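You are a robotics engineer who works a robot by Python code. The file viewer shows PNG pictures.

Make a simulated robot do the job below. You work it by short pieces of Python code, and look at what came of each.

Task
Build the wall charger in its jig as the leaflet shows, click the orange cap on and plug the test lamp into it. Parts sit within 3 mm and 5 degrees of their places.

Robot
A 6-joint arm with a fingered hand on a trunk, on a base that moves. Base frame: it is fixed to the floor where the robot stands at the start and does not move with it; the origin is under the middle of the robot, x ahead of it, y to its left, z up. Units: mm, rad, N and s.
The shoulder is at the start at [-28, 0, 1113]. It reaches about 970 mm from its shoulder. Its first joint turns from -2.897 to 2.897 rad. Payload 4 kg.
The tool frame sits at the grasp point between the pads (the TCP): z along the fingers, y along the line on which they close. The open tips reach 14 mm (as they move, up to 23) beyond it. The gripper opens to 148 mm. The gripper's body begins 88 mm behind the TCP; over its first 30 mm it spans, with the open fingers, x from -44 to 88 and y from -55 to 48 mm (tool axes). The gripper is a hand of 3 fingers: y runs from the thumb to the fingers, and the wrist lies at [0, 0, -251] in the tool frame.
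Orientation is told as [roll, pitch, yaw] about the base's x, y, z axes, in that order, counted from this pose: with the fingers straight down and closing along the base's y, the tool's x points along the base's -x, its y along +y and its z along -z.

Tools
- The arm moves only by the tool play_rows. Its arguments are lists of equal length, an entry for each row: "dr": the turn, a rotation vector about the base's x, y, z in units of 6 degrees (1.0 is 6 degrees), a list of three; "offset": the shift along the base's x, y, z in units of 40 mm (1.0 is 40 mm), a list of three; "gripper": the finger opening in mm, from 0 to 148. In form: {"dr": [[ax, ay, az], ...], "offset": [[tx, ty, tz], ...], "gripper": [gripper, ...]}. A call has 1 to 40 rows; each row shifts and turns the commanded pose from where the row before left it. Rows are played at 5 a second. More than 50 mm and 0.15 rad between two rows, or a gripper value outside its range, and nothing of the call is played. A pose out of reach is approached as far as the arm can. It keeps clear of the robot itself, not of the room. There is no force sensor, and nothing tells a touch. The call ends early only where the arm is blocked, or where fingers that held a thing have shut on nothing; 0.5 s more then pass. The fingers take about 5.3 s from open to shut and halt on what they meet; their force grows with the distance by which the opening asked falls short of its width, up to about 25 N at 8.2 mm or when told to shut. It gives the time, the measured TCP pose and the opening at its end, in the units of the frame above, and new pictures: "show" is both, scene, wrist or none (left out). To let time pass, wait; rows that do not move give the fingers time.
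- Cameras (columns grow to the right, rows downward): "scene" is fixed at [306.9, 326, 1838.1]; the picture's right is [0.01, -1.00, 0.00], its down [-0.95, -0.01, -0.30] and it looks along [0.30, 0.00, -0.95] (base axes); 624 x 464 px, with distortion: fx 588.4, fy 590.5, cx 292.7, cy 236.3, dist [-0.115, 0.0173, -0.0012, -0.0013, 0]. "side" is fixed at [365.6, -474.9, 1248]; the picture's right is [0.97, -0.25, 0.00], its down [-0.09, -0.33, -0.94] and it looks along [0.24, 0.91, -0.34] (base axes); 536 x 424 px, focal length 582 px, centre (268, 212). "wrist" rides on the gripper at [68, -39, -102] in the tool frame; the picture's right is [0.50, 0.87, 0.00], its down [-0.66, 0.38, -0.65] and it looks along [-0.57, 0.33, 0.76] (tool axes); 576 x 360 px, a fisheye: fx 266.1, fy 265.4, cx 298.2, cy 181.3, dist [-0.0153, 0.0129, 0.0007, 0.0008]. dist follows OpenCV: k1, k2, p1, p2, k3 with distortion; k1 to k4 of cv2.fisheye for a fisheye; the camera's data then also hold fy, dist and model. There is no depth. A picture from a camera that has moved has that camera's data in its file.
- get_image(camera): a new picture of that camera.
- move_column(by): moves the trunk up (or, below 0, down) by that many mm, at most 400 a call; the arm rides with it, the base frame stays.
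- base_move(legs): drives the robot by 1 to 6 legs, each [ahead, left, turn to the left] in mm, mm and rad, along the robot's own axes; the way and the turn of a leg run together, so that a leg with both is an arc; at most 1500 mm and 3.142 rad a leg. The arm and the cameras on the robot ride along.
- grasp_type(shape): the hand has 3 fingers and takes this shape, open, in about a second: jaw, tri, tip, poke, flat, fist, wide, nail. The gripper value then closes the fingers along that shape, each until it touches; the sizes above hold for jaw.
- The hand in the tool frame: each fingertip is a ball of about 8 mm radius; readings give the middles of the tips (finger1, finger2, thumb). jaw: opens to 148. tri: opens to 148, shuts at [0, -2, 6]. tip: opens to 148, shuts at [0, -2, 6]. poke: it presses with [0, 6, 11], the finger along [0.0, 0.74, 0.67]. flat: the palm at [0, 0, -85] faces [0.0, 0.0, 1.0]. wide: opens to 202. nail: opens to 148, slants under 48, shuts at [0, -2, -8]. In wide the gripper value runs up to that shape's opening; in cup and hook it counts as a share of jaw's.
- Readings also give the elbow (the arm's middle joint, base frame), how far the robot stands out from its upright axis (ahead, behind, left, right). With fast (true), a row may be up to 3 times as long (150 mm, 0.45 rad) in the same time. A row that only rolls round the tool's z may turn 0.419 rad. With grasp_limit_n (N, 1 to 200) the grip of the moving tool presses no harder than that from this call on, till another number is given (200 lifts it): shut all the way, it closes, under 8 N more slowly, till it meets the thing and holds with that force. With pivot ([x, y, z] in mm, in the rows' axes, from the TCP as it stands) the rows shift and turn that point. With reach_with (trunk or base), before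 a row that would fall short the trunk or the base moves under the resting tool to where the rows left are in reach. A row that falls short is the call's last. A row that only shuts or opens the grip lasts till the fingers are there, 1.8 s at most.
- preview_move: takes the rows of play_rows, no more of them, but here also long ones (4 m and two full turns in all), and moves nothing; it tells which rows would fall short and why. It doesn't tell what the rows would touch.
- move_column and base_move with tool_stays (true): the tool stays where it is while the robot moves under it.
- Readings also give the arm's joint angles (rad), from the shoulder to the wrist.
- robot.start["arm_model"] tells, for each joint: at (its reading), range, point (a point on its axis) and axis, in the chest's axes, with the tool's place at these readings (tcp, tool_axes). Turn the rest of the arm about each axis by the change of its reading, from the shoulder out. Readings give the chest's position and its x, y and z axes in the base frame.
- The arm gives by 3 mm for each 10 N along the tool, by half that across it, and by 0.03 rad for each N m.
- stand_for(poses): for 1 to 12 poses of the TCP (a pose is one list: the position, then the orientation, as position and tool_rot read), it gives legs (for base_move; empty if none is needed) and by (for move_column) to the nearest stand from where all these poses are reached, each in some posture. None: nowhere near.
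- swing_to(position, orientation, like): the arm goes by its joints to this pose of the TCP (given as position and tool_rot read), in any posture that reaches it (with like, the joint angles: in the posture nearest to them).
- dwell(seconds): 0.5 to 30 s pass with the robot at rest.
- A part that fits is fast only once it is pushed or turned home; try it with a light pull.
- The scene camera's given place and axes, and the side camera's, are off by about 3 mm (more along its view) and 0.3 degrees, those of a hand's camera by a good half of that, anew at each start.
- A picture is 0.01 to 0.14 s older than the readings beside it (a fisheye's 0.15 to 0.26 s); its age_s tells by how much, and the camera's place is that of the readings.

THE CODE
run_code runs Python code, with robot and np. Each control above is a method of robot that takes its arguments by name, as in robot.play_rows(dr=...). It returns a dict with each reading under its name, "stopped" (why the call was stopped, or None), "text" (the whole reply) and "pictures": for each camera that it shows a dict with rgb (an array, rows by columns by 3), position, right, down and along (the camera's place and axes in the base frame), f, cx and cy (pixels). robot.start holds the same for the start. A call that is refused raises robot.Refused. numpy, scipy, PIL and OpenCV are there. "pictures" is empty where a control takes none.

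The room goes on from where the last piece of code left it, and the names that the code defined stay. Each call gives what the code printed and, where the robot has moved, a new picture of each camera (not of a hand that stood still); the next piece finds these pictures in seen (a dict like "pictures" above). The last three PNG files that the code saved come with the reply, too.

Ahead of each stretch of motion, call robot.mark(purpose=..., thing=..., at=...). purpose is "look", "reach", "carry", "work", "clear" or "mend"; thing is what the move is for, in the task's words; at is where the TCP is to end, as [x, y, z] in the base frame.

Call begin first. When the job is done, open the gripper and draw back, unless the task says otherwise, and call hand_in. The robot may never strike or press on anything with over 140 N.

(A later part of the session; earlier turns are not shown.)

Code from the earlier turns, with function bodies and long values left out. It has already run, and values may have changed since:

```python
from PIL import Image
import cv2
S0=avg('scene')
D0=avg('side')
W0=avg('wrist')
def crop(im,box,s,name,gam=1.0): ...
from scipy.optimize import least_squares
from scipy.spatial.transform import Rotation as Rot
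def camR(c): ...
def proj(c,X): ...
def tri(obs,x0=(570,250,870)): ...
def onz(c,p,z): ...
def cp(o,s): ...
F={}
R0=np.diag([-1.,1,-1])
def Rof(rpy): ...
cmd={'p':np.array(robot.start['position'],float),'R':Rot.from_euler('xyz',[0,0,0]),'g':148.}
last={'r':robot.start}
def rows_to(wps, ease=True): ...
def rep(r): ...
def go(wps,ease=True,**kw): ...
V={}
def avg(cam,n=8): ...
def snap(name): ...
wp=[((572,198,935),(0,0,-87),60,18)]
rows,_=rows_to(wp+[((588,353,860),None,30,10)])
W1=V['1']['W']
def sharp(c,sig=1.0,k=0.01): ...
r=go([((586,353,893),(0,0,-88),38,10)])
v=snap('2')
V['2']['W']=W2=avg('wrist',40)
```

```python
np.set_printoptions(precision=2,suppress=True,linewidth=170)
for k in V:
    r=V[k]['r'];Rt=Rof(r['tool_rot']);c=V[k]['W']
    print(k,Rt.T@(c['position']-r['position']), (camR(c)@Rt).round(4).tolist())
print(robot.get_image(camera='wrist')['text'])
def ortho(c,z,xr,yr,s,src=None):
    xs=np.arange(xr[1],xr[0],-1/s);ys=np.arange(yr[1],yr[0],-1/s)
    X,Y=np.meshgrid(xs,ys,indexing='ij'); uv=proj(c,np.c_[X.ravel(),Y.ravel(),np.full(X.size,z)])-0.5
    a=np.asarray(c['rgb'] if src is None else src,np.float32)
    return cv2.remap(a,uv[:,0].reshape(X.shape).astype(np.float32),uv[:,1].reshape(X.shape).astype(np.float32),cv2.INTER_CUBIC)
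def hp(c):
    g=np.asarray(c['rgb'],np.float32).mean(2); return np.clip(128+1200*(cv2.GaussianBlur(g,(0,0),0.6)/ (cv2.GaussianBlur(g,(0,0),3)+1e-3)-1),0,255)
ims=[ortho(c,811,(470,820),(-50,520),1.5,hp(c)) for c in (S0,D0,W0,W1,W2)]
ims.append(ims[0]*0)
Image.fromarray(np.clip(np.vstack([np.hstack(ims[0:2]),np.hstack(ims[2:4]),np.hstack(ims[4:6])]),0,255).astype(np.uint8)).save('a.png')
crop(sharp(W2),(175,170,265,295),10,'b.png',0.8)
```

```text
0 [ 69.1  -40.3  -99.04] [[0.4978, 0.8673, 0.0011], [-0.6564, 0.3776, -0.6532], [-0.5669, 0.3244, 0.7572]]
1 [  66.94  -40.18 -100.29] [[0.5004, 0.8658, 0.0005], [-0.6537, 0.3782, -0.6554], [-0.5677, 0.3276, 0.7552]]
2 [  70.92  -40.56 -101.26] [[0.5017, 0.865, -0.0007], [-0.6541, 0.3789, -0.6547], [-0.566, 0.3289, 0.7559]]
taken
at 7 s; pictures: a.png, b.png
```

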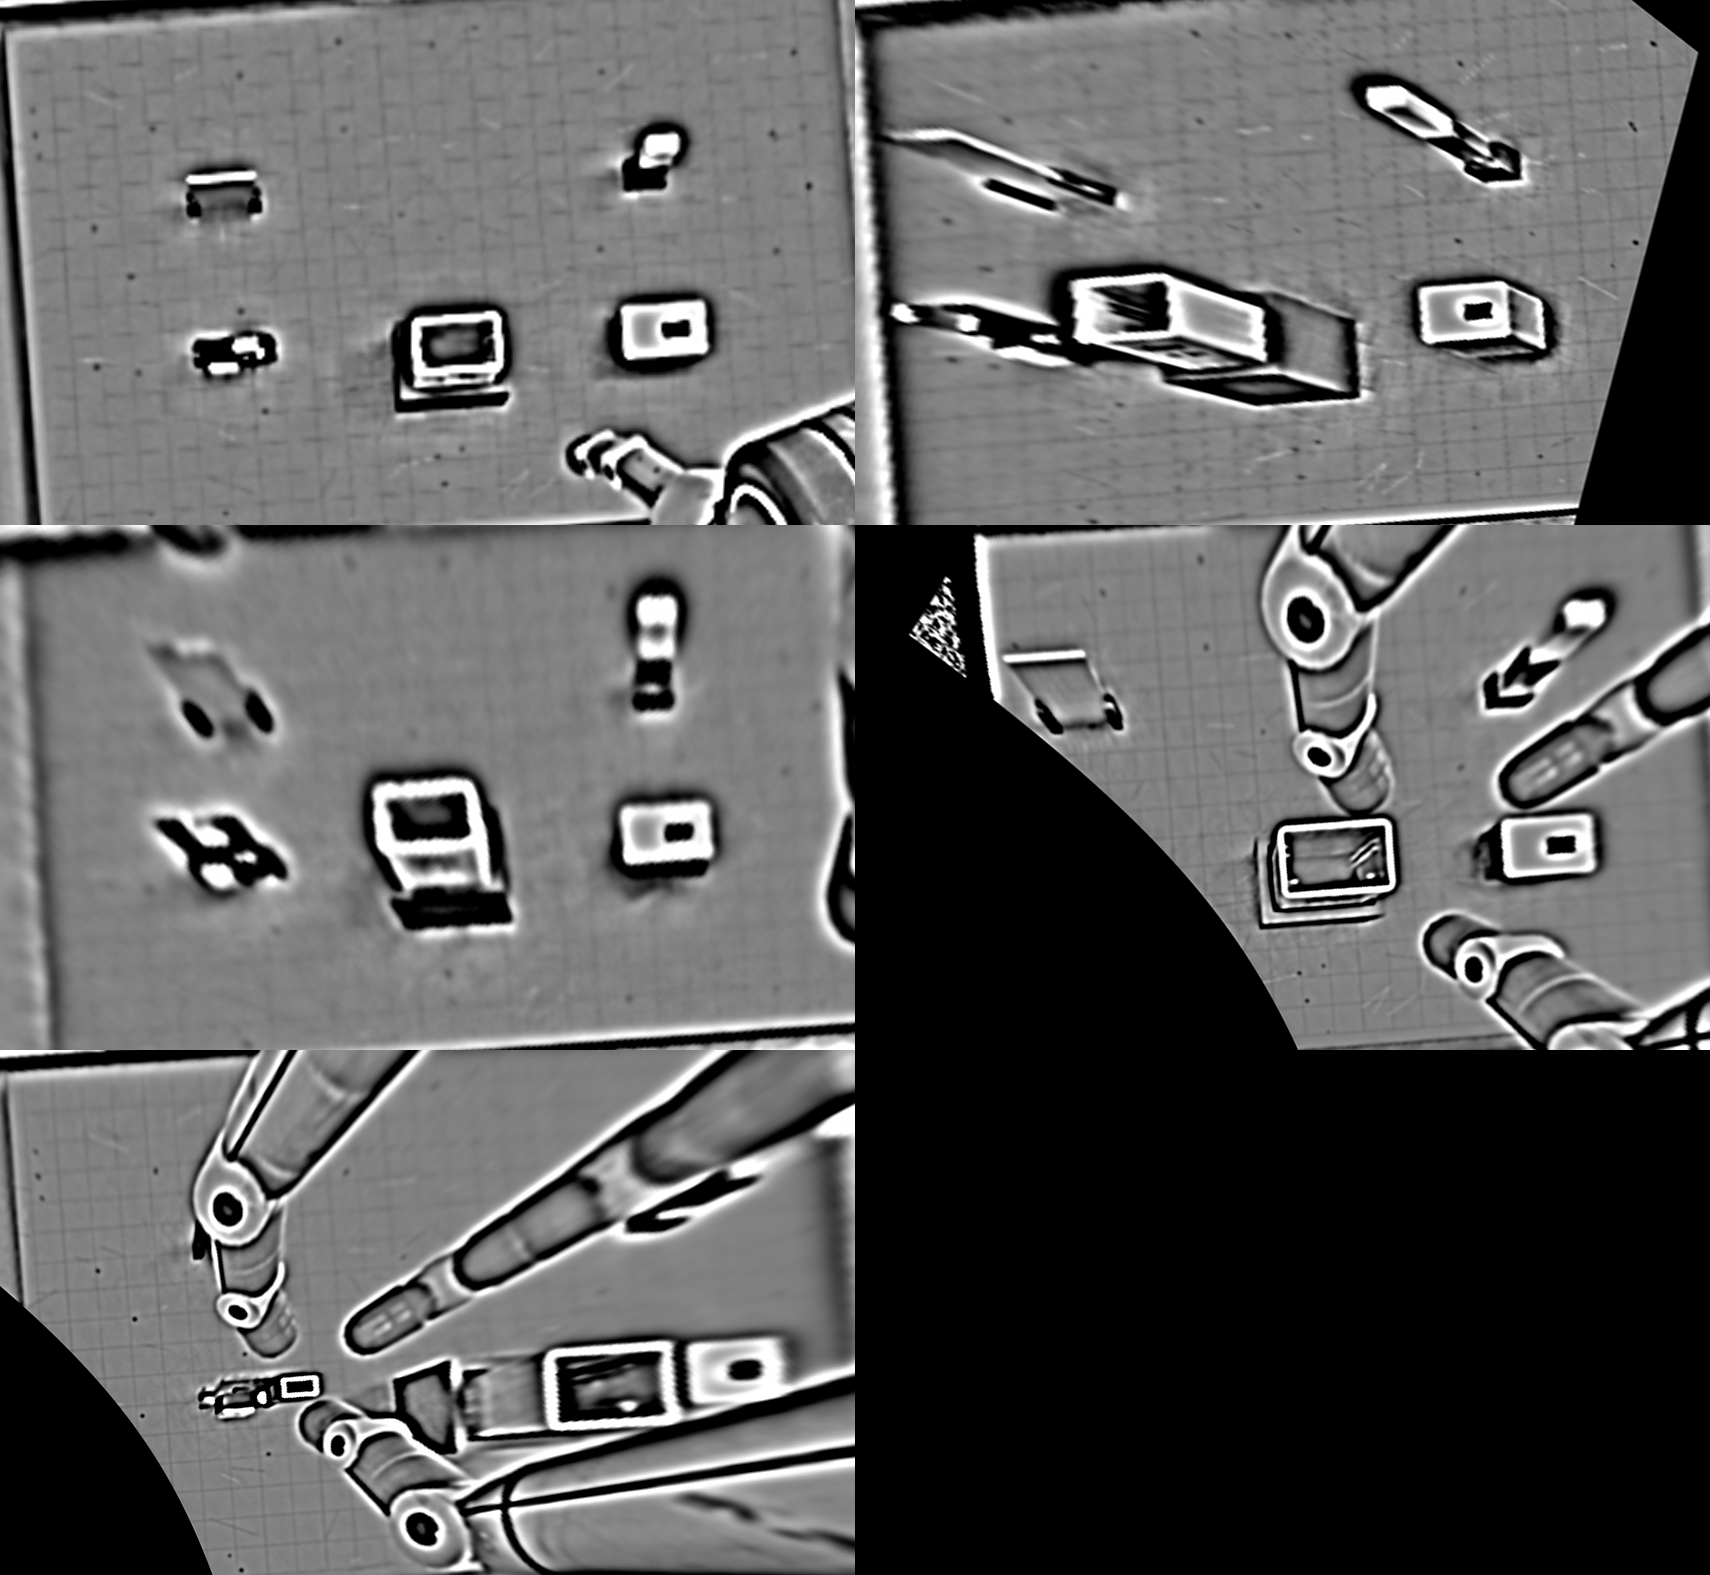

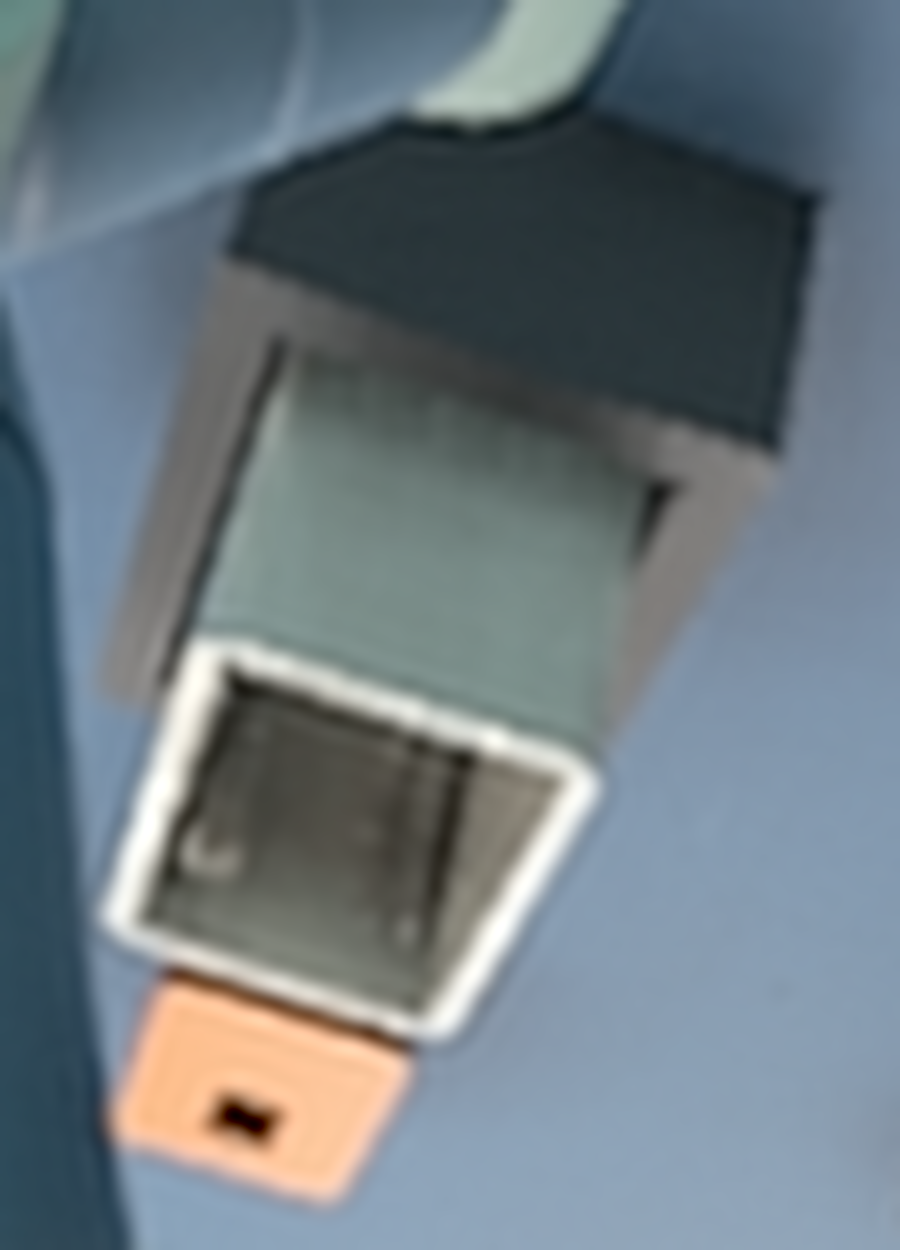

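```python
from scipy.ndimage import map_coordinates, gaussian_filter1d
def matmask(c):
    a=np.asarray(c['rgb'],np.float32); R,G,B=a[...,0],a[...,1],a[...,2]
    m=(B>R*1.25)&(B>G*1.15)&(B>85)
    g=a.mean(2); gr=np.hypot(cv2.Sobel(g,-1,1,0),cv2.Sobel(g,-1,0,1))/8
    m&=gr<3.0
    return cv2.erode(m.astype(np.uint8),np.ones((7,7)))
def hpm(c):
    g=np.asarray(c['rgb'],np.float32).mean(2); m=matmask(c).astype(np.float32)
    b=cv2.GaussianBlur(g*m,(0,0),2.5)/(cv2.GaussianBlur(m,(0,0),2.5)+1e-6)
    return np.clip((g/(b+1e-3)-1),-0.03,0.03)*m,m
def backz(c,uv,z):
    uv=np.atleast_2d(np.asarray(uv,float)); K=np.array([[c['f'],0,c['cx']],[0,c.get('fy',c['f']),c['cy']],[0,0,1.]])
    if c.get('model')=='fisheye':
        x=(uv[:,0]-c['cx'])/c['f'];y=(uv[:,1]-c['cy'])/c['fy'];td=np.hypot(x,y)+1e-12;th=td.copy();k=c['dist']
        for i in range(20): th=td/(1+k[0]*th**2+k[1]*th**4+k[2]*th**6+k[3]*th**8)
        d=np.c_[x/td*np.sin(th),y/td*np.sin(th),np.cos(th)]
    else:
        n=cv2.undistortPoints(uv[:,None,:],K,np.array(c.get('dist',np.zeros(5))))[:,0]; d=np.c_[n,np.ones(len(n))]
    d=d@camR(c)
    if z is None: return d/np.linalg.norm(d,axis=1)[:,None]
    return c['position']+d*((z-c['position'][2])/d[:,2])[:,None]
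for nm,c in zip('S D W0 W1 W2'.split(),(S0,D0,W0,W1,W2)):
    h,m=hpm(c); vv,uu=np.nonzero(m); X=backz(c,np.c_[uu+.5,vv+.5],811); ok=(X[:,0]>480)&(X[:,0]<800)&(X[:,1]>-30)&(X[:,1]<490); X=X[ok]-[600,250,0];hh=h[vv,uu][ok]
    for ax in (0,1):
        best=[]
        for a in np.radians(np.arange(2,5,0.1)):
            t=X[:,0]*np.cos(a+ax*np.pi/2)+X[:,1]*np.sin(a+ax*np.pi/2)
            H,e=np.histogram(t,bins=np.arange(-300,300,0.25),weights=hh); tc=e[:-1]+.125
            ps=np.arange(14,25,0.02); Z=np.exp(2j*np.pi*tc[None]/ps[:,None])
            z=[(Z**k)@(-H) for k in (1,2,3)]; sc=sum(abs(q) for q in z); i=sc.argmax()
            ph=np.linspace(-.5,.5,200); f=sum((z[k-1][i]*np.exp(-2j*np.pi*k*ph)).real for k in (1,2,3))
            best.append((sc[i],np.degrees(a),ps[i],ph[f.argmax()]*ps[i]))
        print(nm,ax,np.array(max(best)))
```

```text
S 0 [73.68  4.2  19.88 -8.64]
S 1 [85.75  4.2  19.9   4.05]
D 0 [87.51  4.2  19.96 -3.76]
D 1 [84.27  4.2  20.02  2.46]
W0 0 [21.09  4.   19.8  -4.03]
W0 1 [25.13  4.   19.76 -2.93]
W1 0 [70.63  4.   19.74 -3.52]
W1 1 [80.1   4.3  19.72 -1.14]
W2 0 [91.74  4.2  19.88 -3.75]
W2 1 [85.46  4.3  19.84  1.74]
at 7 s; pictures: none, as the robot has not moved
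```

```python
PR={};PRI={}
def par(k,v,s): PR[k]=np.array(v,float);PRI[k]=(np.array(v,float),np.broadcast_to(np.array(s,float),np.shape(v)).copy())
MR=Rot.from_matrix(np.mean([camR(V[k]['W'])@Rof(V[k]['r']['tool_rot']) for k in V],axis=0)).as_matrix()
MP=np.array([68.5,-39.8,-100.8])
d2r=np.pi/180
par('S',np.zeros(6),[3,3,5,.3,.3,.3]);par('D',np.zeros(6),[3,5,3,.3,.3,.3]);par('M',np.zeros(6),[1.8,1.8,1.8,.2,.2,.2])
par('Wi',np.zeros(3),[0.002,.5,.5])
par('grid',[-3.7,1,4.2,20,20,809.5],[10,10,2,.3,.3,10])
par('hous',[576.5,218,4.2,874.5,16.6,26.6],10) # x y yaw ztop, half sizes of rim's middle
par('jig',[576.5,218,4.2,844,25.3,35.5],10)
par('cap',[596.8,79.5,4.2,834.5,17.6,27.8],10)
par('plate',[686.4,368,2.8,859.5,21],10)
par('board',[586.4,361,4,859.5,24],10)
par('sock',[-4.7,-8,3,3.3,6.6],10)
def toolpose(k,P=None):
    P=P or PR; t=P['T'+k]; return t[:3],Rof(t[3:]*d2r)
def addview(k):
    r=V[k]['r'];c=V[k]['W'];Rt=camR(c).T@MR;pt=c['position']-Rt@MP
    e1=Rot.from_matrix(Rt@R0).as_euler('xyz',degrees=True); e2=np.degrees(r['tool_rot'])
    print(k,'cam-derived',pt,e1,'reading',r['position'],e2)
    par('T'+k,np.r_[(pt+r['position'])/2,(e1+e2)/2],[.8,.8,.8,.15,.15,.15])
def cam(n,P=None):
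    P=P or PR
    if n[0] in 'SD':
        c=dict(V[n[1:]][n[0]]);t=P[n[0]];M=camR(c)@Rot.from_rotvec(t[3:]*d2r).as_matrix().T;c['position']=c['position']+t[:3]
    else:
        c=dict(V[n[1:]]['W']);p,Rt=toolpose(n[1:],P);m=P['M'];M=MR@Rot.from_rotvec(m[3:]*d2r).as_matrix().T@Rt.T;c['position']=p+Rt@(MP+m[:3])
        w=P['Wi'];c['f']*=1+w[0];c['fy']*=1+w[0];c['cx']+=w[1];c['cy']+=w[2]
    c['right'],c['down'],c['along']=M;return c
for k in V: addview(k)
def loc(o,L):
    L=np.atleast_2d(np.array(L,float));a=o[2]*d2r;return np.c_[o[0]+L[:,0]*np.cos(a)-L[:,1]*np.sin(a),o[1]+L[:,0]*np.sin(a)+L[:,1]*np.cos(a),o[3]+L[:,2]]
GEO={'grid':lambda P,U:loc([600,250,P['grid'][2],P['grid'][5]],np.c_[P['grid'][0]+U[:,0]*P['grid'][3],P['grid'][1]+U[:,1]*P['grid'][4],U[:,2]]),
 'hous':lambda P,U:loc(P['hous'],U*[P['hous'][4],P['hous'][5],1]),
 'jig':lambda P,U:loc(P['jig'],U*[P['jig'][4],P['jig'][5],P['jig'][3]-P['grid'][5]]),
 'cap':lambda P,U:loc(P['cap'],U*[P['cap'][4],P['cap'][5],1]),
 'plate':lambda P,U:loc(P['plate'],U*[1,P['plate'][4],1]),
 'board':lambda P,U:loc(P['board'],U*[1,P['board'][4],1]),
 'sock':lambda P,U:loc(P['board'],U*[P['sock'][3],P['sock'][4],1]+P['sock'][:3])}
OBS={}
def findline(c,img,g,A,B,kind,rng,n,mask=None,thr=0):
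    out=[];A=np.array(A,float);B=np.array(B,float)
    for i in range(n):
        t=np.linspace(i/n,(i+1)/n,21);U=A+(B-A)*t[:,None];uv=proj(c,GEO[g](PR,U))
        if uv.min()<5 or (uv[:,0]>img.shape[1]-5).any() or (uv[:,1]>img.shape[0]-5).any(): continue
        d=uv[-1]-uv[0];nr=np.array([-d[1],d[0]])/np.hypot(*d);s=np.arange(-rng-3,rng+3.01,.1)
        Q=uv[:,None,:]+s[None,:,None]*nr-.5;co=[Q[...,1],Q[...,0]]
        if mask is not None and map_coordinates(mask,[uv[:,1]-.5,uv[:,0]-.5],order=0).mean()<0.95: continue
        if kind=='e':
            pr=np.array([map_coordinates(img[...,j],co,order=1).mean(0) for j in range(3)]);dd=gaussian_filter1d(pr,6,order=1,axis=1);f=np.sqrt((np.array([.3,.59,.11])@dd)**2+.15*(dd**2).sum(0))
        else:
            pr=map_coordinates(img if img.ndim==2 else img@[.3,.59,.11],co,order=1).mean(0);f=gaussian_filter1d(pr-pr.mean(),8,order=2)*(-1 if kind=='+' else 1)
        f=f[30:-30];s=s[30:-30];j=f.argmax()
        if j in(0,len(f)-1) or f[j]<thr: continue
        out.append((U[10],uv[10]+s[j]*nr,nr))
    return out
def setobs(n,g,L,sig,tag=''):
    if L: OBS[(n,g,tag)]=(np.array([l[0] for l in L]),np.array([l[1] for l in L]),np.array([l[2] for l in L]),sig)
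def lines(n,g,segs,kind,rng=2.5,m=3,sig=.3,tag=''):
    c=cam(n);L=[]
    for A,B in segs: L+=findline(c,c['rgb'],g,A,B,kind,rng,m)
    setobs(n,g,L,sig,tag+kind)
def points(n,g,pl,sig=.5,tag='p'):
    setobs(n,g,[(np.array(U,float),np.array(p,float),np.array(nr)) for U,p in pl for nr in([1.,0],[0,1.])],sig,tag)
def gridobs(n,rng=2):
    c=cam(n);h,m=hpm(c);L=[]
    for i in range(-6,11):
        for j in range(-14,13,2): 
            for A,B in (((i,j,0),(i,j+2,0)),):
                X=GEO['grid'](PR,np.array([A,np.add(A,(1,0,0)),np.add(A,(0,1,0))],float));u=proj(c,X);e1=u[1]-u[0];e2=u[2]-u[0]
                if abs(e1[0]*e2[1]-e1[1]*e2[0])/np.hypot(*e2)>max(7,rng*2.2): L+=findline(c,h,'grid',A,B,'-',rng,2 if np.hypot(*e2)>18 else 1,m,1e-5)
    for j in range(-14,14):
        for i in range(-6,10,2):
            A,B=(i,j,0),(i+2,j,0);X=GEO['grid'](PR,np.array([A,np.add(A,(1,0,0)),np.add(A,(0,1,0))],float));u=proj(c,X);e1=u[1]-u[0];e2=u[2]-u[0]
            if abs(e1[0]*e2[1]-e1[1]*e2[0])/np.hypot(*e1)>max(7,rng*2.2): L+=findline(c,h,'grid',A,B,'-',rng,2 if np.hypot(*e1)>18 else 1,m,1e-5)
    setobs(n,'grid',L,.35)
def solve(keys=None,only=None,verbose=True):
    keys=keys or list(PR);sz=np.cumsum([0]+[len(PR[k]) for k in keys]);ob={k:v for k,v in OBS.items() if only is None or only(k)}
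    def un(x):
        P=dict(PR);P.update({k:x[sz[i]:sz[i+1]] for i,k in enumerate(keys)});return P
    def res(P):
        C={n:cam(n,P) for n in {k[0] for k in ob}}
        return {k:((proj(C[k[0]],GEO[k[1]](P,U))-p)*nr).sum(1) for k,(U,p,nr,s) in ob.items()}
    def f(x):
        P=un(x);R=res(P);a=np.concatenate([R[k]/ob[k][3] for k in ob]);a=np.sign(a)*np.sqrt(2*2.25*(np.sqrt(1+a*a/2.25)-1))
        return np.concatenate([a]+[(P[k]-PRI[k][0])/PRI[k][1] for k in keys])
    def J(x):
        f0=f(x);return np.array([(f(x+1e-4*e)-f0)/1e-4 for e in np.eye(len(x))]).T
    r=least_squares(f,np.concatenate([PR[k] for k in keys]),jac=J,x_scale='jac',max_nfev=25);PR.update(un(r.x))
    if verbose:
        sd=np.sqrt(np.diag(np.linalg.inv(r.jac.T@r.jac)))
        for i,k in enumerate(keys): print(k,PR[k],'+-',sd[sz[i]:sz[i+1]])
        print({'/'.join(k):(len(v),round(float(np.sqrt((v**2).mean())),2)) for k,v in res(PR).items()})
cn={'fl':(-1,1),'fr':(-1,-1),'br':(1,-1),'bl':(1,1)}
for i,n in enumerate(['S0','D0','W0']):
    points(n,'hous',[((cn[k][0]*1.06,cn[k][1]*1.04,0),F['h_'+k][i]) for k in cn],1)
    points(n,'cap',[((*cn[k],0),F['c_'+k][i]) for k in cn],1)
    points(n,'jig',[((*cn[k],0),F['j_'+k][i]) for k in('fl','fr','br')]+[((*cn[k],-1),F['j0_'+k][i]) for k in('fl','fr')],.7)
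    points(n,'plate',[((0,1,0),F['p_l'][i]),((0,-1,0),F['p_r'][i])],.6)
    points(n,'board',[(U,p) for U,p in [((0,1,0),F['b_l'][i]),((0,-1,0),F['b_r'][i])] if p],.7)
w=cp((265,15),10);points('W1','jig',[((-1,1,0),w(492,82)),((1,1,0),w(1090,452)),((-1,-1,0),w(45,880))],.7)
w=cp((0,0),2.5);points('W1','plate',[((0,1,0),w(1358,60)),((0,-1,0),w(1297,143))],.7)
points('W1','cap',[((-1,-1,0),w(588,511)),((1,-1,0),w(658,538))],1)
w=cp((175,170),10);points('W2','jig',[((-1,1,0),w(222,255)),((1,1,0),w(785,458)),((1,1,-1),w(820,198))],.7)
w=cp((230,50),8);points('W2','board',[((0,1,0),w(788,335)),((0,-1,0),w(468,848))],.5)
points('W2','sock',[((-1,1,0),w(460,595)),((1,1,0),w(562,638)),((1,-1,0),w(458,810)),((-1,-1,0),w(362,765))],.7)
solve(verbose=False)
def rect(f=.75,z=0): return [((-1,-f,z),(-1,f,z)),((1,-f,z),(1,f,z)),((-f,1,z),(f,1,z)),((-f,-1,z),(f,-1,z))]
for it in range(2):
    for n in ['S0','D0','W0','W1','W2']:
        gridobs(n,2.5 if it==0 else 1.5)
        lines(n,'hous',rect(),'+',2)
    lines('W2','sock',rect(.6),'+',2);lines('W2','board',[((0,.9,0),(0,.1,0))],'+',2);lines('W1','plate',[((0,.9,0),(0,-.9,0))],'+',2);lines('S0','plate',[((0,.9,0),(0,-.9,0))],'+',2)
    for n in ['S0','D0','W0','W1']: lines(n,'cap',rect(.7),'e',2,sig=.4)
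    solve(verbose=it==1)
```

```text
0 cam-derived [ 388.39  142.28 1116.71] [-0.03  0.06 -0.14] reading [389.0, 143.1, 1118.6] [0.06 0.   0.  ]
1 cam-derived [571.59 197.02 935.09] [  0.2    0.21 -87.06] reading [571.8, 198.7, 935.5] [  0.17   0.29 -87.09]
2 cam-derived [586.5  352.9  892.08] [ -0.06  -0.1  -88.06] reading [587.1, 350.4, 891.6] [ -0.11  -0.11 -88.18]
S [ 2.74 -2.51 -0.48 -0.07 -0.17  0.03] +- [1.68 1.56 2.54 0.07 0.09 0.12]
D [ 0.58  0.5  -1.72 -0.08 -0.11 -0.06] +- [1.58 1.93 1.59 0.06 0.04 0.13]
M [ 1.06  1.22 -0.69  0.05 -0.16 -0.08] +- [0.94 0.84 1.43 0.1  0.1  0.13]
Wi [0.   0.24 0.28] +- [0.   0.41 0.35]
grid [ -2.47  -0.08   4.25  19.92  19.92 809.92] +- [0.81 0.81 0.12 0.06 0.05 1.7 ]
hous [579.74 218.2    4.22 873.62  16.13  26.12] +- [0.77 0.78 0.3  1.61 0.08 0.1 ]
jig [579.62 218.31   4.32 843.45  25.45  35.53] +- [0.8  0.81 0.32 1.7  0.22 0.26]
cap [599.83  79.44   4.27 834.15  17.52  27.63] +- [0.77 0.77 0.48 1.67 0.13 0.16]
plate [689.09 367.18   4.18 859.83  20.47] +- [1.08 1.15 0.74 1.72 0.39]
board [588.52 359.83   4.44 860.1   23.79] +- [0.93 1.03 0.41 1.76 0.24]
sock [ -7.13 -10.34   3.86   3.74   7.62] +- [2.02 4.87 8.49 0.26 0.51]
T0 [ 388.41  142.97 1118.24   -0.      0.1    -0.01] +- [0.75 0.75 0.63 0.1  0.11 0.09]
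T1 [571.62 197.99 935.63   0.15   0.13 -87.08] +- [0.56 0.57 0.5  0.09 0.09 0.08]
T2 [586.84 351.44 891.06  -0.07  -0.17 -88.15] +- [0.59 0.61 0.54 0.09 0.09 0.08]
{'S0/hous/p': (8, 0.29), 'S0/cap/p': (8, 0.31), 'S0/jig/p': (10, 0.23), 'S0/plate/p': (4, 0.4), 'S0/board/p': (4, 0.15), 'D0/hous/p': (8, 0.44), 'D0/cap/p': (8, 0.33), 'D0/jig/p': (10, 0.35), 'D0/plate/p': (4, 0.26), 'D0/board/p': (2, 0.09), 'W0/hous/p': (8, 0.77), 'W0/cap/p': (8, 0.74), 'W0/jig/p': (10, 0.29), 'W0/plate/p': (4, 0.38), 'W0/board/p': (4, 0.2), 'W1/jig/p': (6, 0.6), 'W1/plate/p': (4, 0.12), 'W1/cap/p': (4, 0.21), 'W2/jig/p': (6, 0.37), 'W2/board/p': (4, 0.13), 'W2/sock/p': (8, 0.57), 'S0/grid/': (251, 0.22), 'S0/hous/+': (12, 0.16), 'D0/grid/': (138, 0.17), 'D0/hous/+': (12, 0.06), 'W0/grid/': (121, 0.48), 'W0/hous/+': (12, 0.2), 'W1/grid/': (158, 0.23), 'W1/hous/+': (12, 0.06), 'W2/grid/': (165, 0.22), 'W2/hous/+': (12, 0.1), 'W2/sock/+': (12, 0.08), 'W2/board/+': (3, 0.06), 'W1/plate/+': (3, 0.04), 'S0/plate/+': (3, 0.1), 'S0/cap/e': (12, 0.09), 'D0/cap/e': (12, 0.08), 'W0/cap/e': (12, 0.17), 'W1/cap/e': (12, 0.07)}
at 7 s; pictures: none, as the robot has not moved
```

```python
def plane(c,o,ax,val,r1,r2,s=20,src=None,gam=.8,tick=2,lab=''):
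    # ax: 'x' -> horizontal -y, vertical z ; 'y' -> horizontal x, vertical z ; 'z' -> horizontal x, vertical y
    h=np.arange(r1[0],r1[1],1/s);v=np.arange(r2[1],r2[0],-1/s);H,Vv=np.meshgrid(h,v);C=np.full(H.shape,val)
    L={'x':(C,H,Vv),'y':(H,C,Vv),'z':(H,Vv,C)}[ax];L=np.stack(L,-1).reshape(-1,3);uv=proj(c,o(L) if callable(o) else loc(o,L))-.5
    a=np.asarray(c['rgb'] if src is None else src,np.float32)
    im=cv2.remap(a,uv[:,0].reshape(H.shape).astype(np.float32),uv[:,1].reshape(H.shape).astype(np.float32),cv2.INTER_LANCZOS4)
    im=(255*(np.clip(im,0,255)/255)**gam).astype(np.uint8).copy()
    for t in range(int(np.ceil(r1[0])),int(r1[1])+1):
        u=int((t-r1[0])*s);cv2.line(im,(u,0),(u,10),(255,255,0),1);cv2.line(im,(u,im.shape[0]-10),(u,im.shape[0]),(255,255,0),1)
        if t%tick==0: cv2.putText(im,str(t),(u-8,24),0,.4,(255,255,0),1)
    for t in range(int(np.ceil(r2[0])),int(r2[1])+1):
        u=int((r2[1]-t)*s);cv2.line(im,(0,u),(10,u),(255,255,0),1)
        if t%tick==0: cv2.putText(im,str(t),(12,u+4),0,.4,(255,255,0),1)
    for t in range(int(np.ceil(r1[0])),int(r1[1])+1):
        for q in range(int(np.ceil(r2[0])),int(r2[1])+1):
            if t%(2*tick)==0 and q%(2*tick)==0: cv2.circle(im,(int((t-r1[0])*s),int((r2[1]-q)*s)),1,(255,0,0),-1)
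    cv2.putText(im,lab,(40,50),0,.7,(0,255,0),2)
    return im
def save(ims,name,v=False):
    k=1 if v else 0;m=max(i.shape[k] for i in ims)
    ims=[np.pad(i,[(0,m-i.shape[0] if k==0 else 4),(0,m-i.shape[1] if k else 4),(0,0)]) for i in ims]
    Image.fromarray(np.vstack(ims) if v else np.hstack(ims)).save(name)
Hh=PR['hous']
save([plane(cam('D0'),Hh,'y',23,(-19,19),(-44,4),14,lab='D left'),plane(cam('W1'),Hh,'y',-23,(-19,19),(-44,4),14,sharp(W1),.6,lab='W1 right'),plane(cam('W2'),Hh,'y',-23,(-19,19),(-44,4),14,sharp(W2),.6,lab='W2 right')],'a.png')
save([plane(cam('W1'),Hh,'z',-8,(-19,22),(-32,30),18,sharp(W1),.7),plane(cam('S0'),Hh,'z',-8,(-19,22),(-32,30),18)],'b.png')
B=PR['board']
save([plane(cam('W2'),B,'z',4,(-22,8),(-28,32),15,sharp(W2),.7),plane(cam('S0'),B,'z',4,(-22,8),(-28,32),15),plane(cam('D0'),B,'y',-16,(-24,8),(-50,10),15)],'c.png')
```

```text
at 7 s; pictures: a.png, b.png, c.png
```

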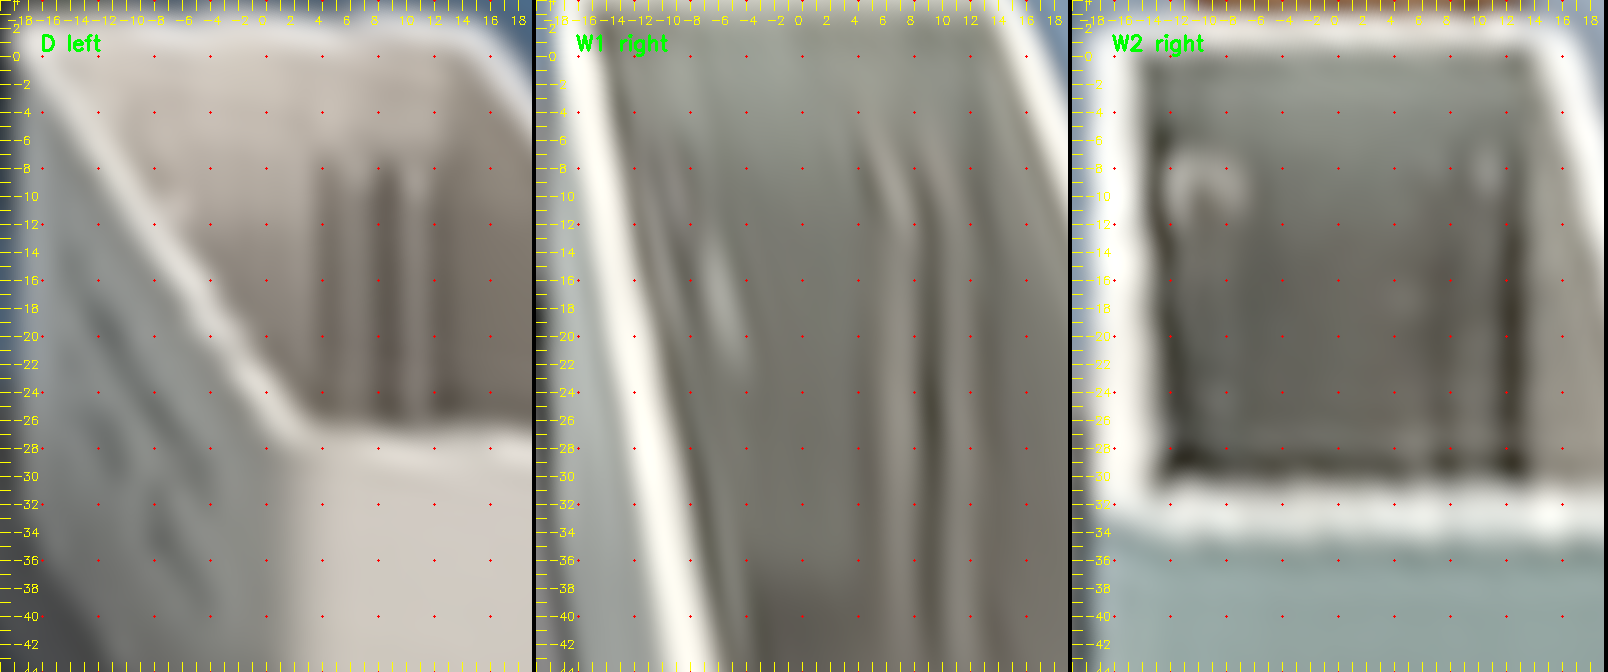

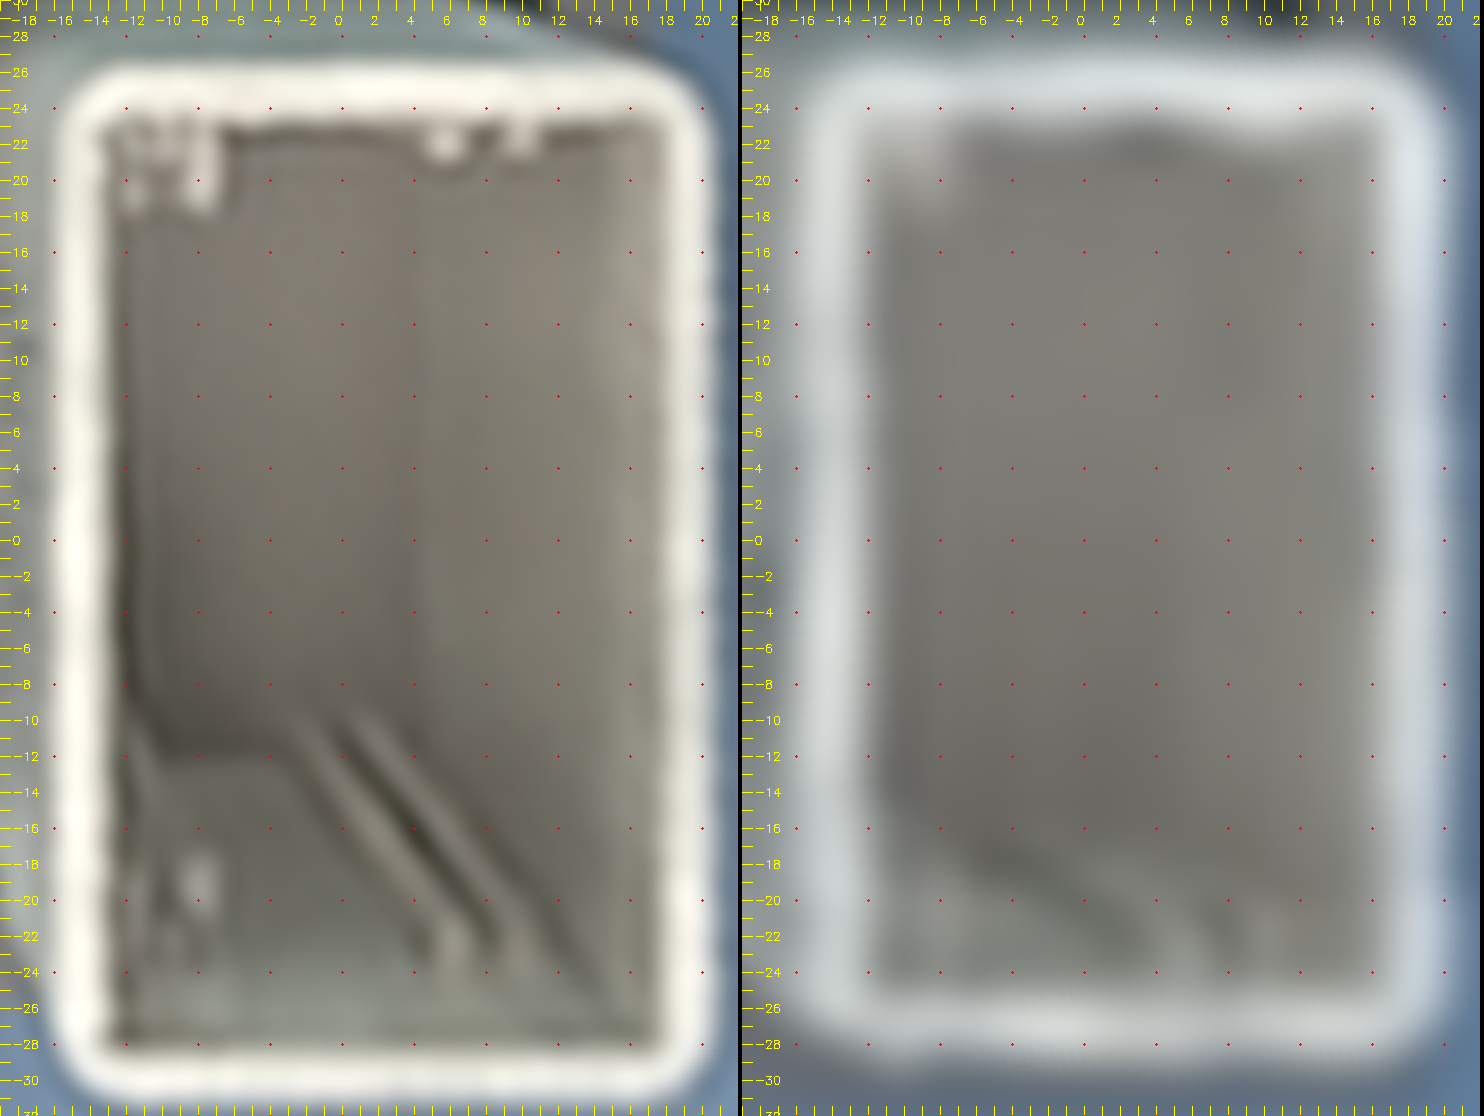

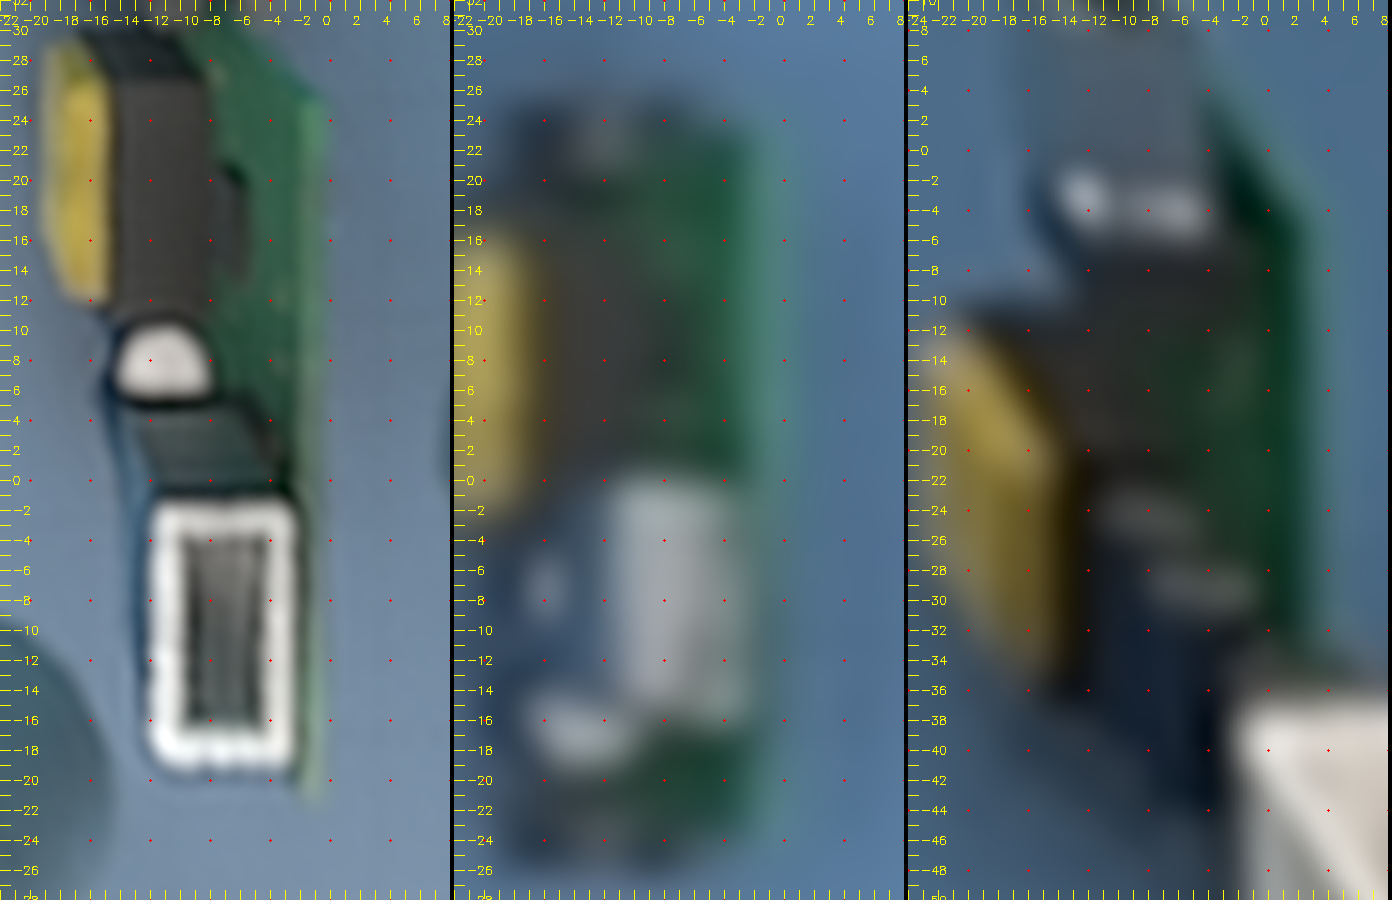

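```python
save([plane(cam('W2'),B,'y',.5,(-24,8),(-30,16),15,sharp(W2),.6),plane(cam('W0'),B,'x',-12.5,(-28,28),(-30,16),12,sharp(W0),.7),plane(cam('D0'),B,'y',0,(-24,8),(-30,16),15,sharp(D0,.7))],'a.png')
def overlay(n,box,s,curves,name=None,src=None,gam=.8):
    c=cam(n);x0,y0,x1,y1=box;a=np.asarray(c['rgb'] if src is None else src,np.float32)[y0:y1,x0:x1]
    a=cv2.resize(a,None,fx=s,fy=s,interpolation=cv2.INTER_LANCZOS4);a=(255*(np.clip(a,0,255)/255)**gam).astype(np.uint8).copy()
    for X,col in curves:
        uv=(proj(c,X)-[x0,y0])*s
        for p in uv: cv2.circle(a,(int(p[0]),int(p[1])),1,col,-1)
    if name: Image.fromarray(a).save(name)
    return a
def poly(Pts,closed=True,step=1.):
    Pts=np.array(Pts,float);Q=np.vstack([Pts,Pts[:1]]) if closed else Pts
    return np.vstack([np.linspace(a,b,max(2,int(np.linalg.norm(a-b)/step))) for a,b in zip(Q[:-1],Q[1:])])
def ball(n,C,r=8):
    d=C-cam(n)['position'];d/=np.linalg.norm(d);e=np.cross(d,[0,0,1]);e/=np.linalg.norm(e);f=np.cross(d,e);t=np.linspace(0,2*np.pi,40)[:,None]
    return C+r*(e*np.cos(t)+f*np.sin(t))
def tips(k):
    p,R=toolpose(k);return p+np.array(V[k]['r']['fingertips'])@R.T
def tipc(n): return [(ball(n,C),(255,0,0)) for C in tips(n[1:])]
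overlay('W2',(220,100,380,220),8,tipc('W2'),'b.png',sharp(W2))
save([overlay('D2',(235,220,305,270),12,tipc('D2')),overlay('D1',(245,230,325,285),10,tipc('D1'))],'c.png')
```

```text
at 7 s; pictures: a.png, b.png, c.png
```

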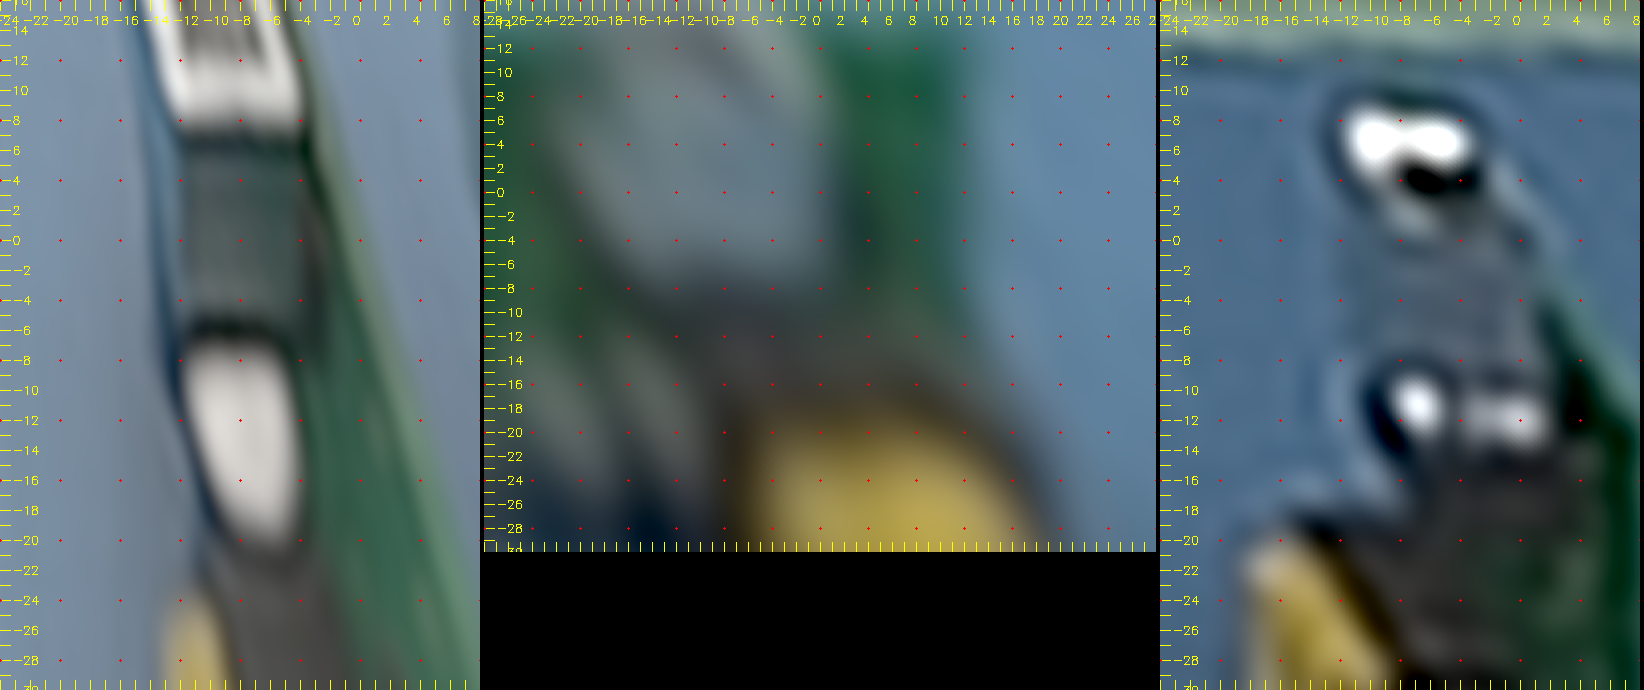

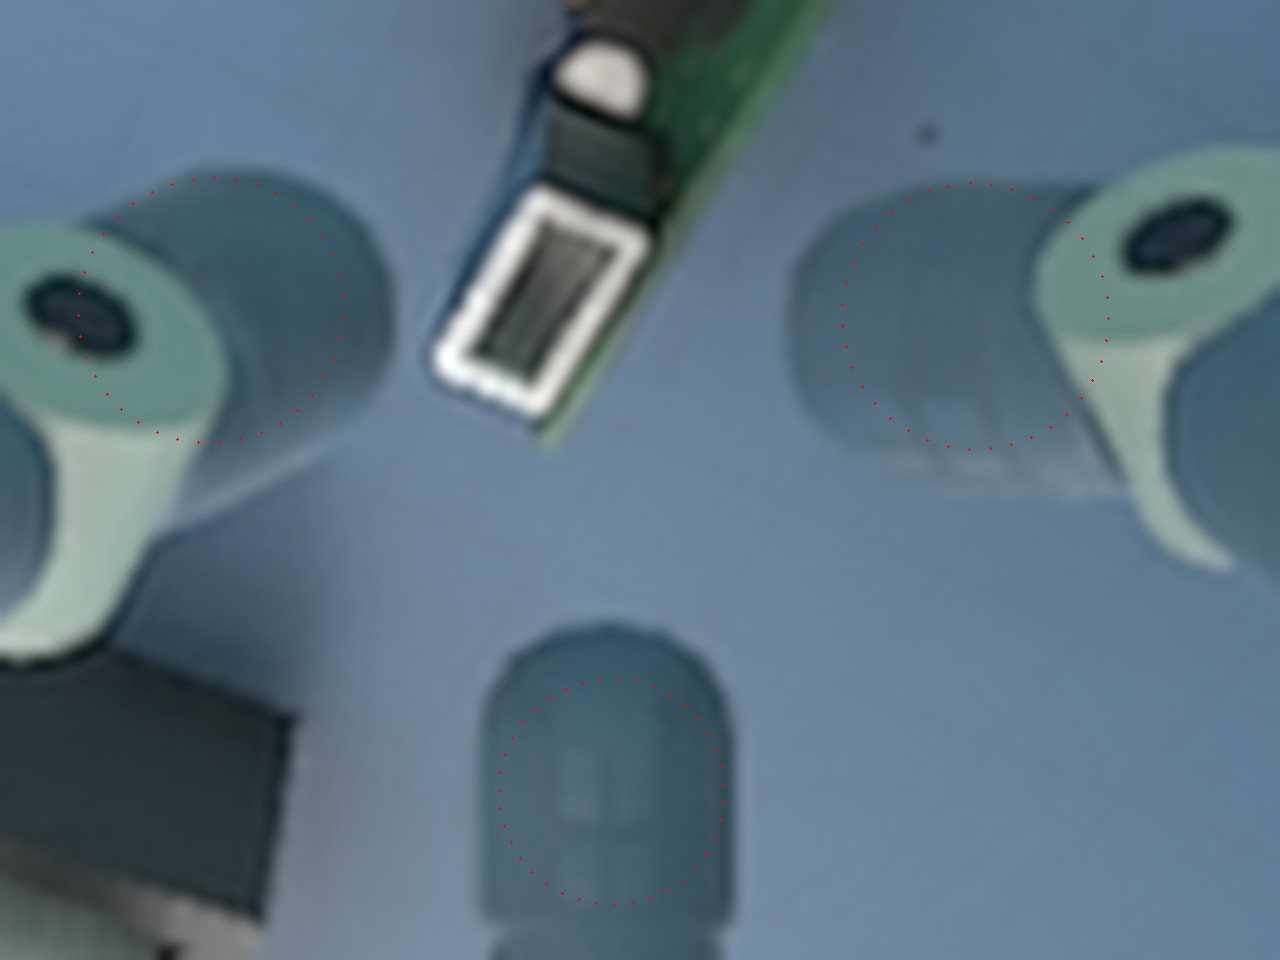

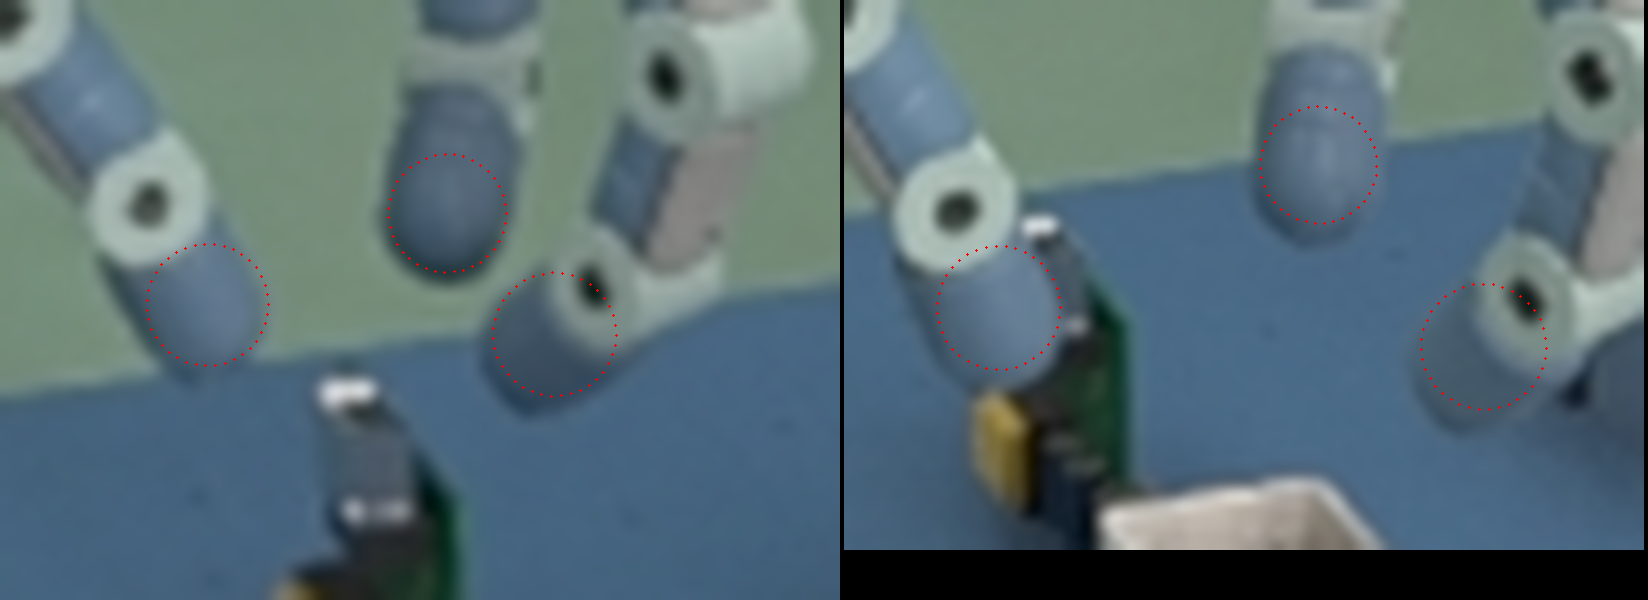

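```python
def rel(k,target,e):
    # commanded pose that should bring the fitted pose of view k to the target
    t=PR['T'+k];c=V[k].get('cmd',(cmd['p'],cmd['R'].as_euler('xyz',degrees=True)))
    return c[0]+np.array(target)-t[:3], c[1]+np.array(e)-t[3:]
def look(k,hous=False):
    snap(k);V[k]['W']=avg('wrist',30);V[k]['cmd']=(cmd['p'].copy(),cmd['R'].as_euler('xyz',degrees=True));addview(k)
    for rng in(4,2,1.5):
        gridobs('W'+k,rng)
        if hous: lines('W'+k,'hous',[rect()[i] for i in hous],'+',rng)
        solve(['T'+k],lambda o:o[0]=='W'+k,verbose=rng==1.5)
    print('fit-cmd',PR['T'+k]-np.r_[V[k]['cmd']])
PRI['sock'][0][:3]=[-8,-8,7];PRI['sock'][1][:3]=[3,3,.5]
tg=loc(PR['board'],[-.3,-3.5,3.2])[0];p,e=rel('2',tg,(0,0,-85.75));print(tg,p,e)
robot.mark(purpose='reach',thing='circuit board',at=tg.tolist())
r=go([(p,e,30,6)])
look('3')
overlay('W3',(220,70,380,220),7,tipc('W3')+[(poly(GEO['board'](PR,np.array([[0,1,0],[0,-1,0.]]))),(255,255,0))],'a.png',sharp(V['3']['W']))
overlay('D3',(235,225,305,290),14,tipc('D3'),'b.png');
```

```text
[588.49 356.32 863.3 ] [587.65 357.88 865.24] [  0.07   0.17 -85.6 ]
t 8.1 stopped None pos [587.5, 357.3, 863.1] cmd [587.65 357.88 865.24] rot [ -0.11  -0.17 -85.71] gap 29.4 tips [[20.3, 11.1, 5.8], [-19.9, 11.0, 6.0], [-0.1, -22.8, 5.3]]
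3 cam-derived [586.76 355.91 864.02] [ -0.07  -0.05 -85.66] reading [587.5, 357.3, 863.1] [ -0.11  -0.17 -85.71]
T3 [586.84 356.17 864.    -0.11  -0.15 -85.78] +- [0.06 0.06 0.07 0.03 0.04 0.02]
{'W3/grid/': (155, 0.22)}
fit-cmd [-0.8  -1.71 -1.23 -0.19 -0.31 -0.18]
at 8 s; pictures: scene, wrist, side, a.png, b.png
```

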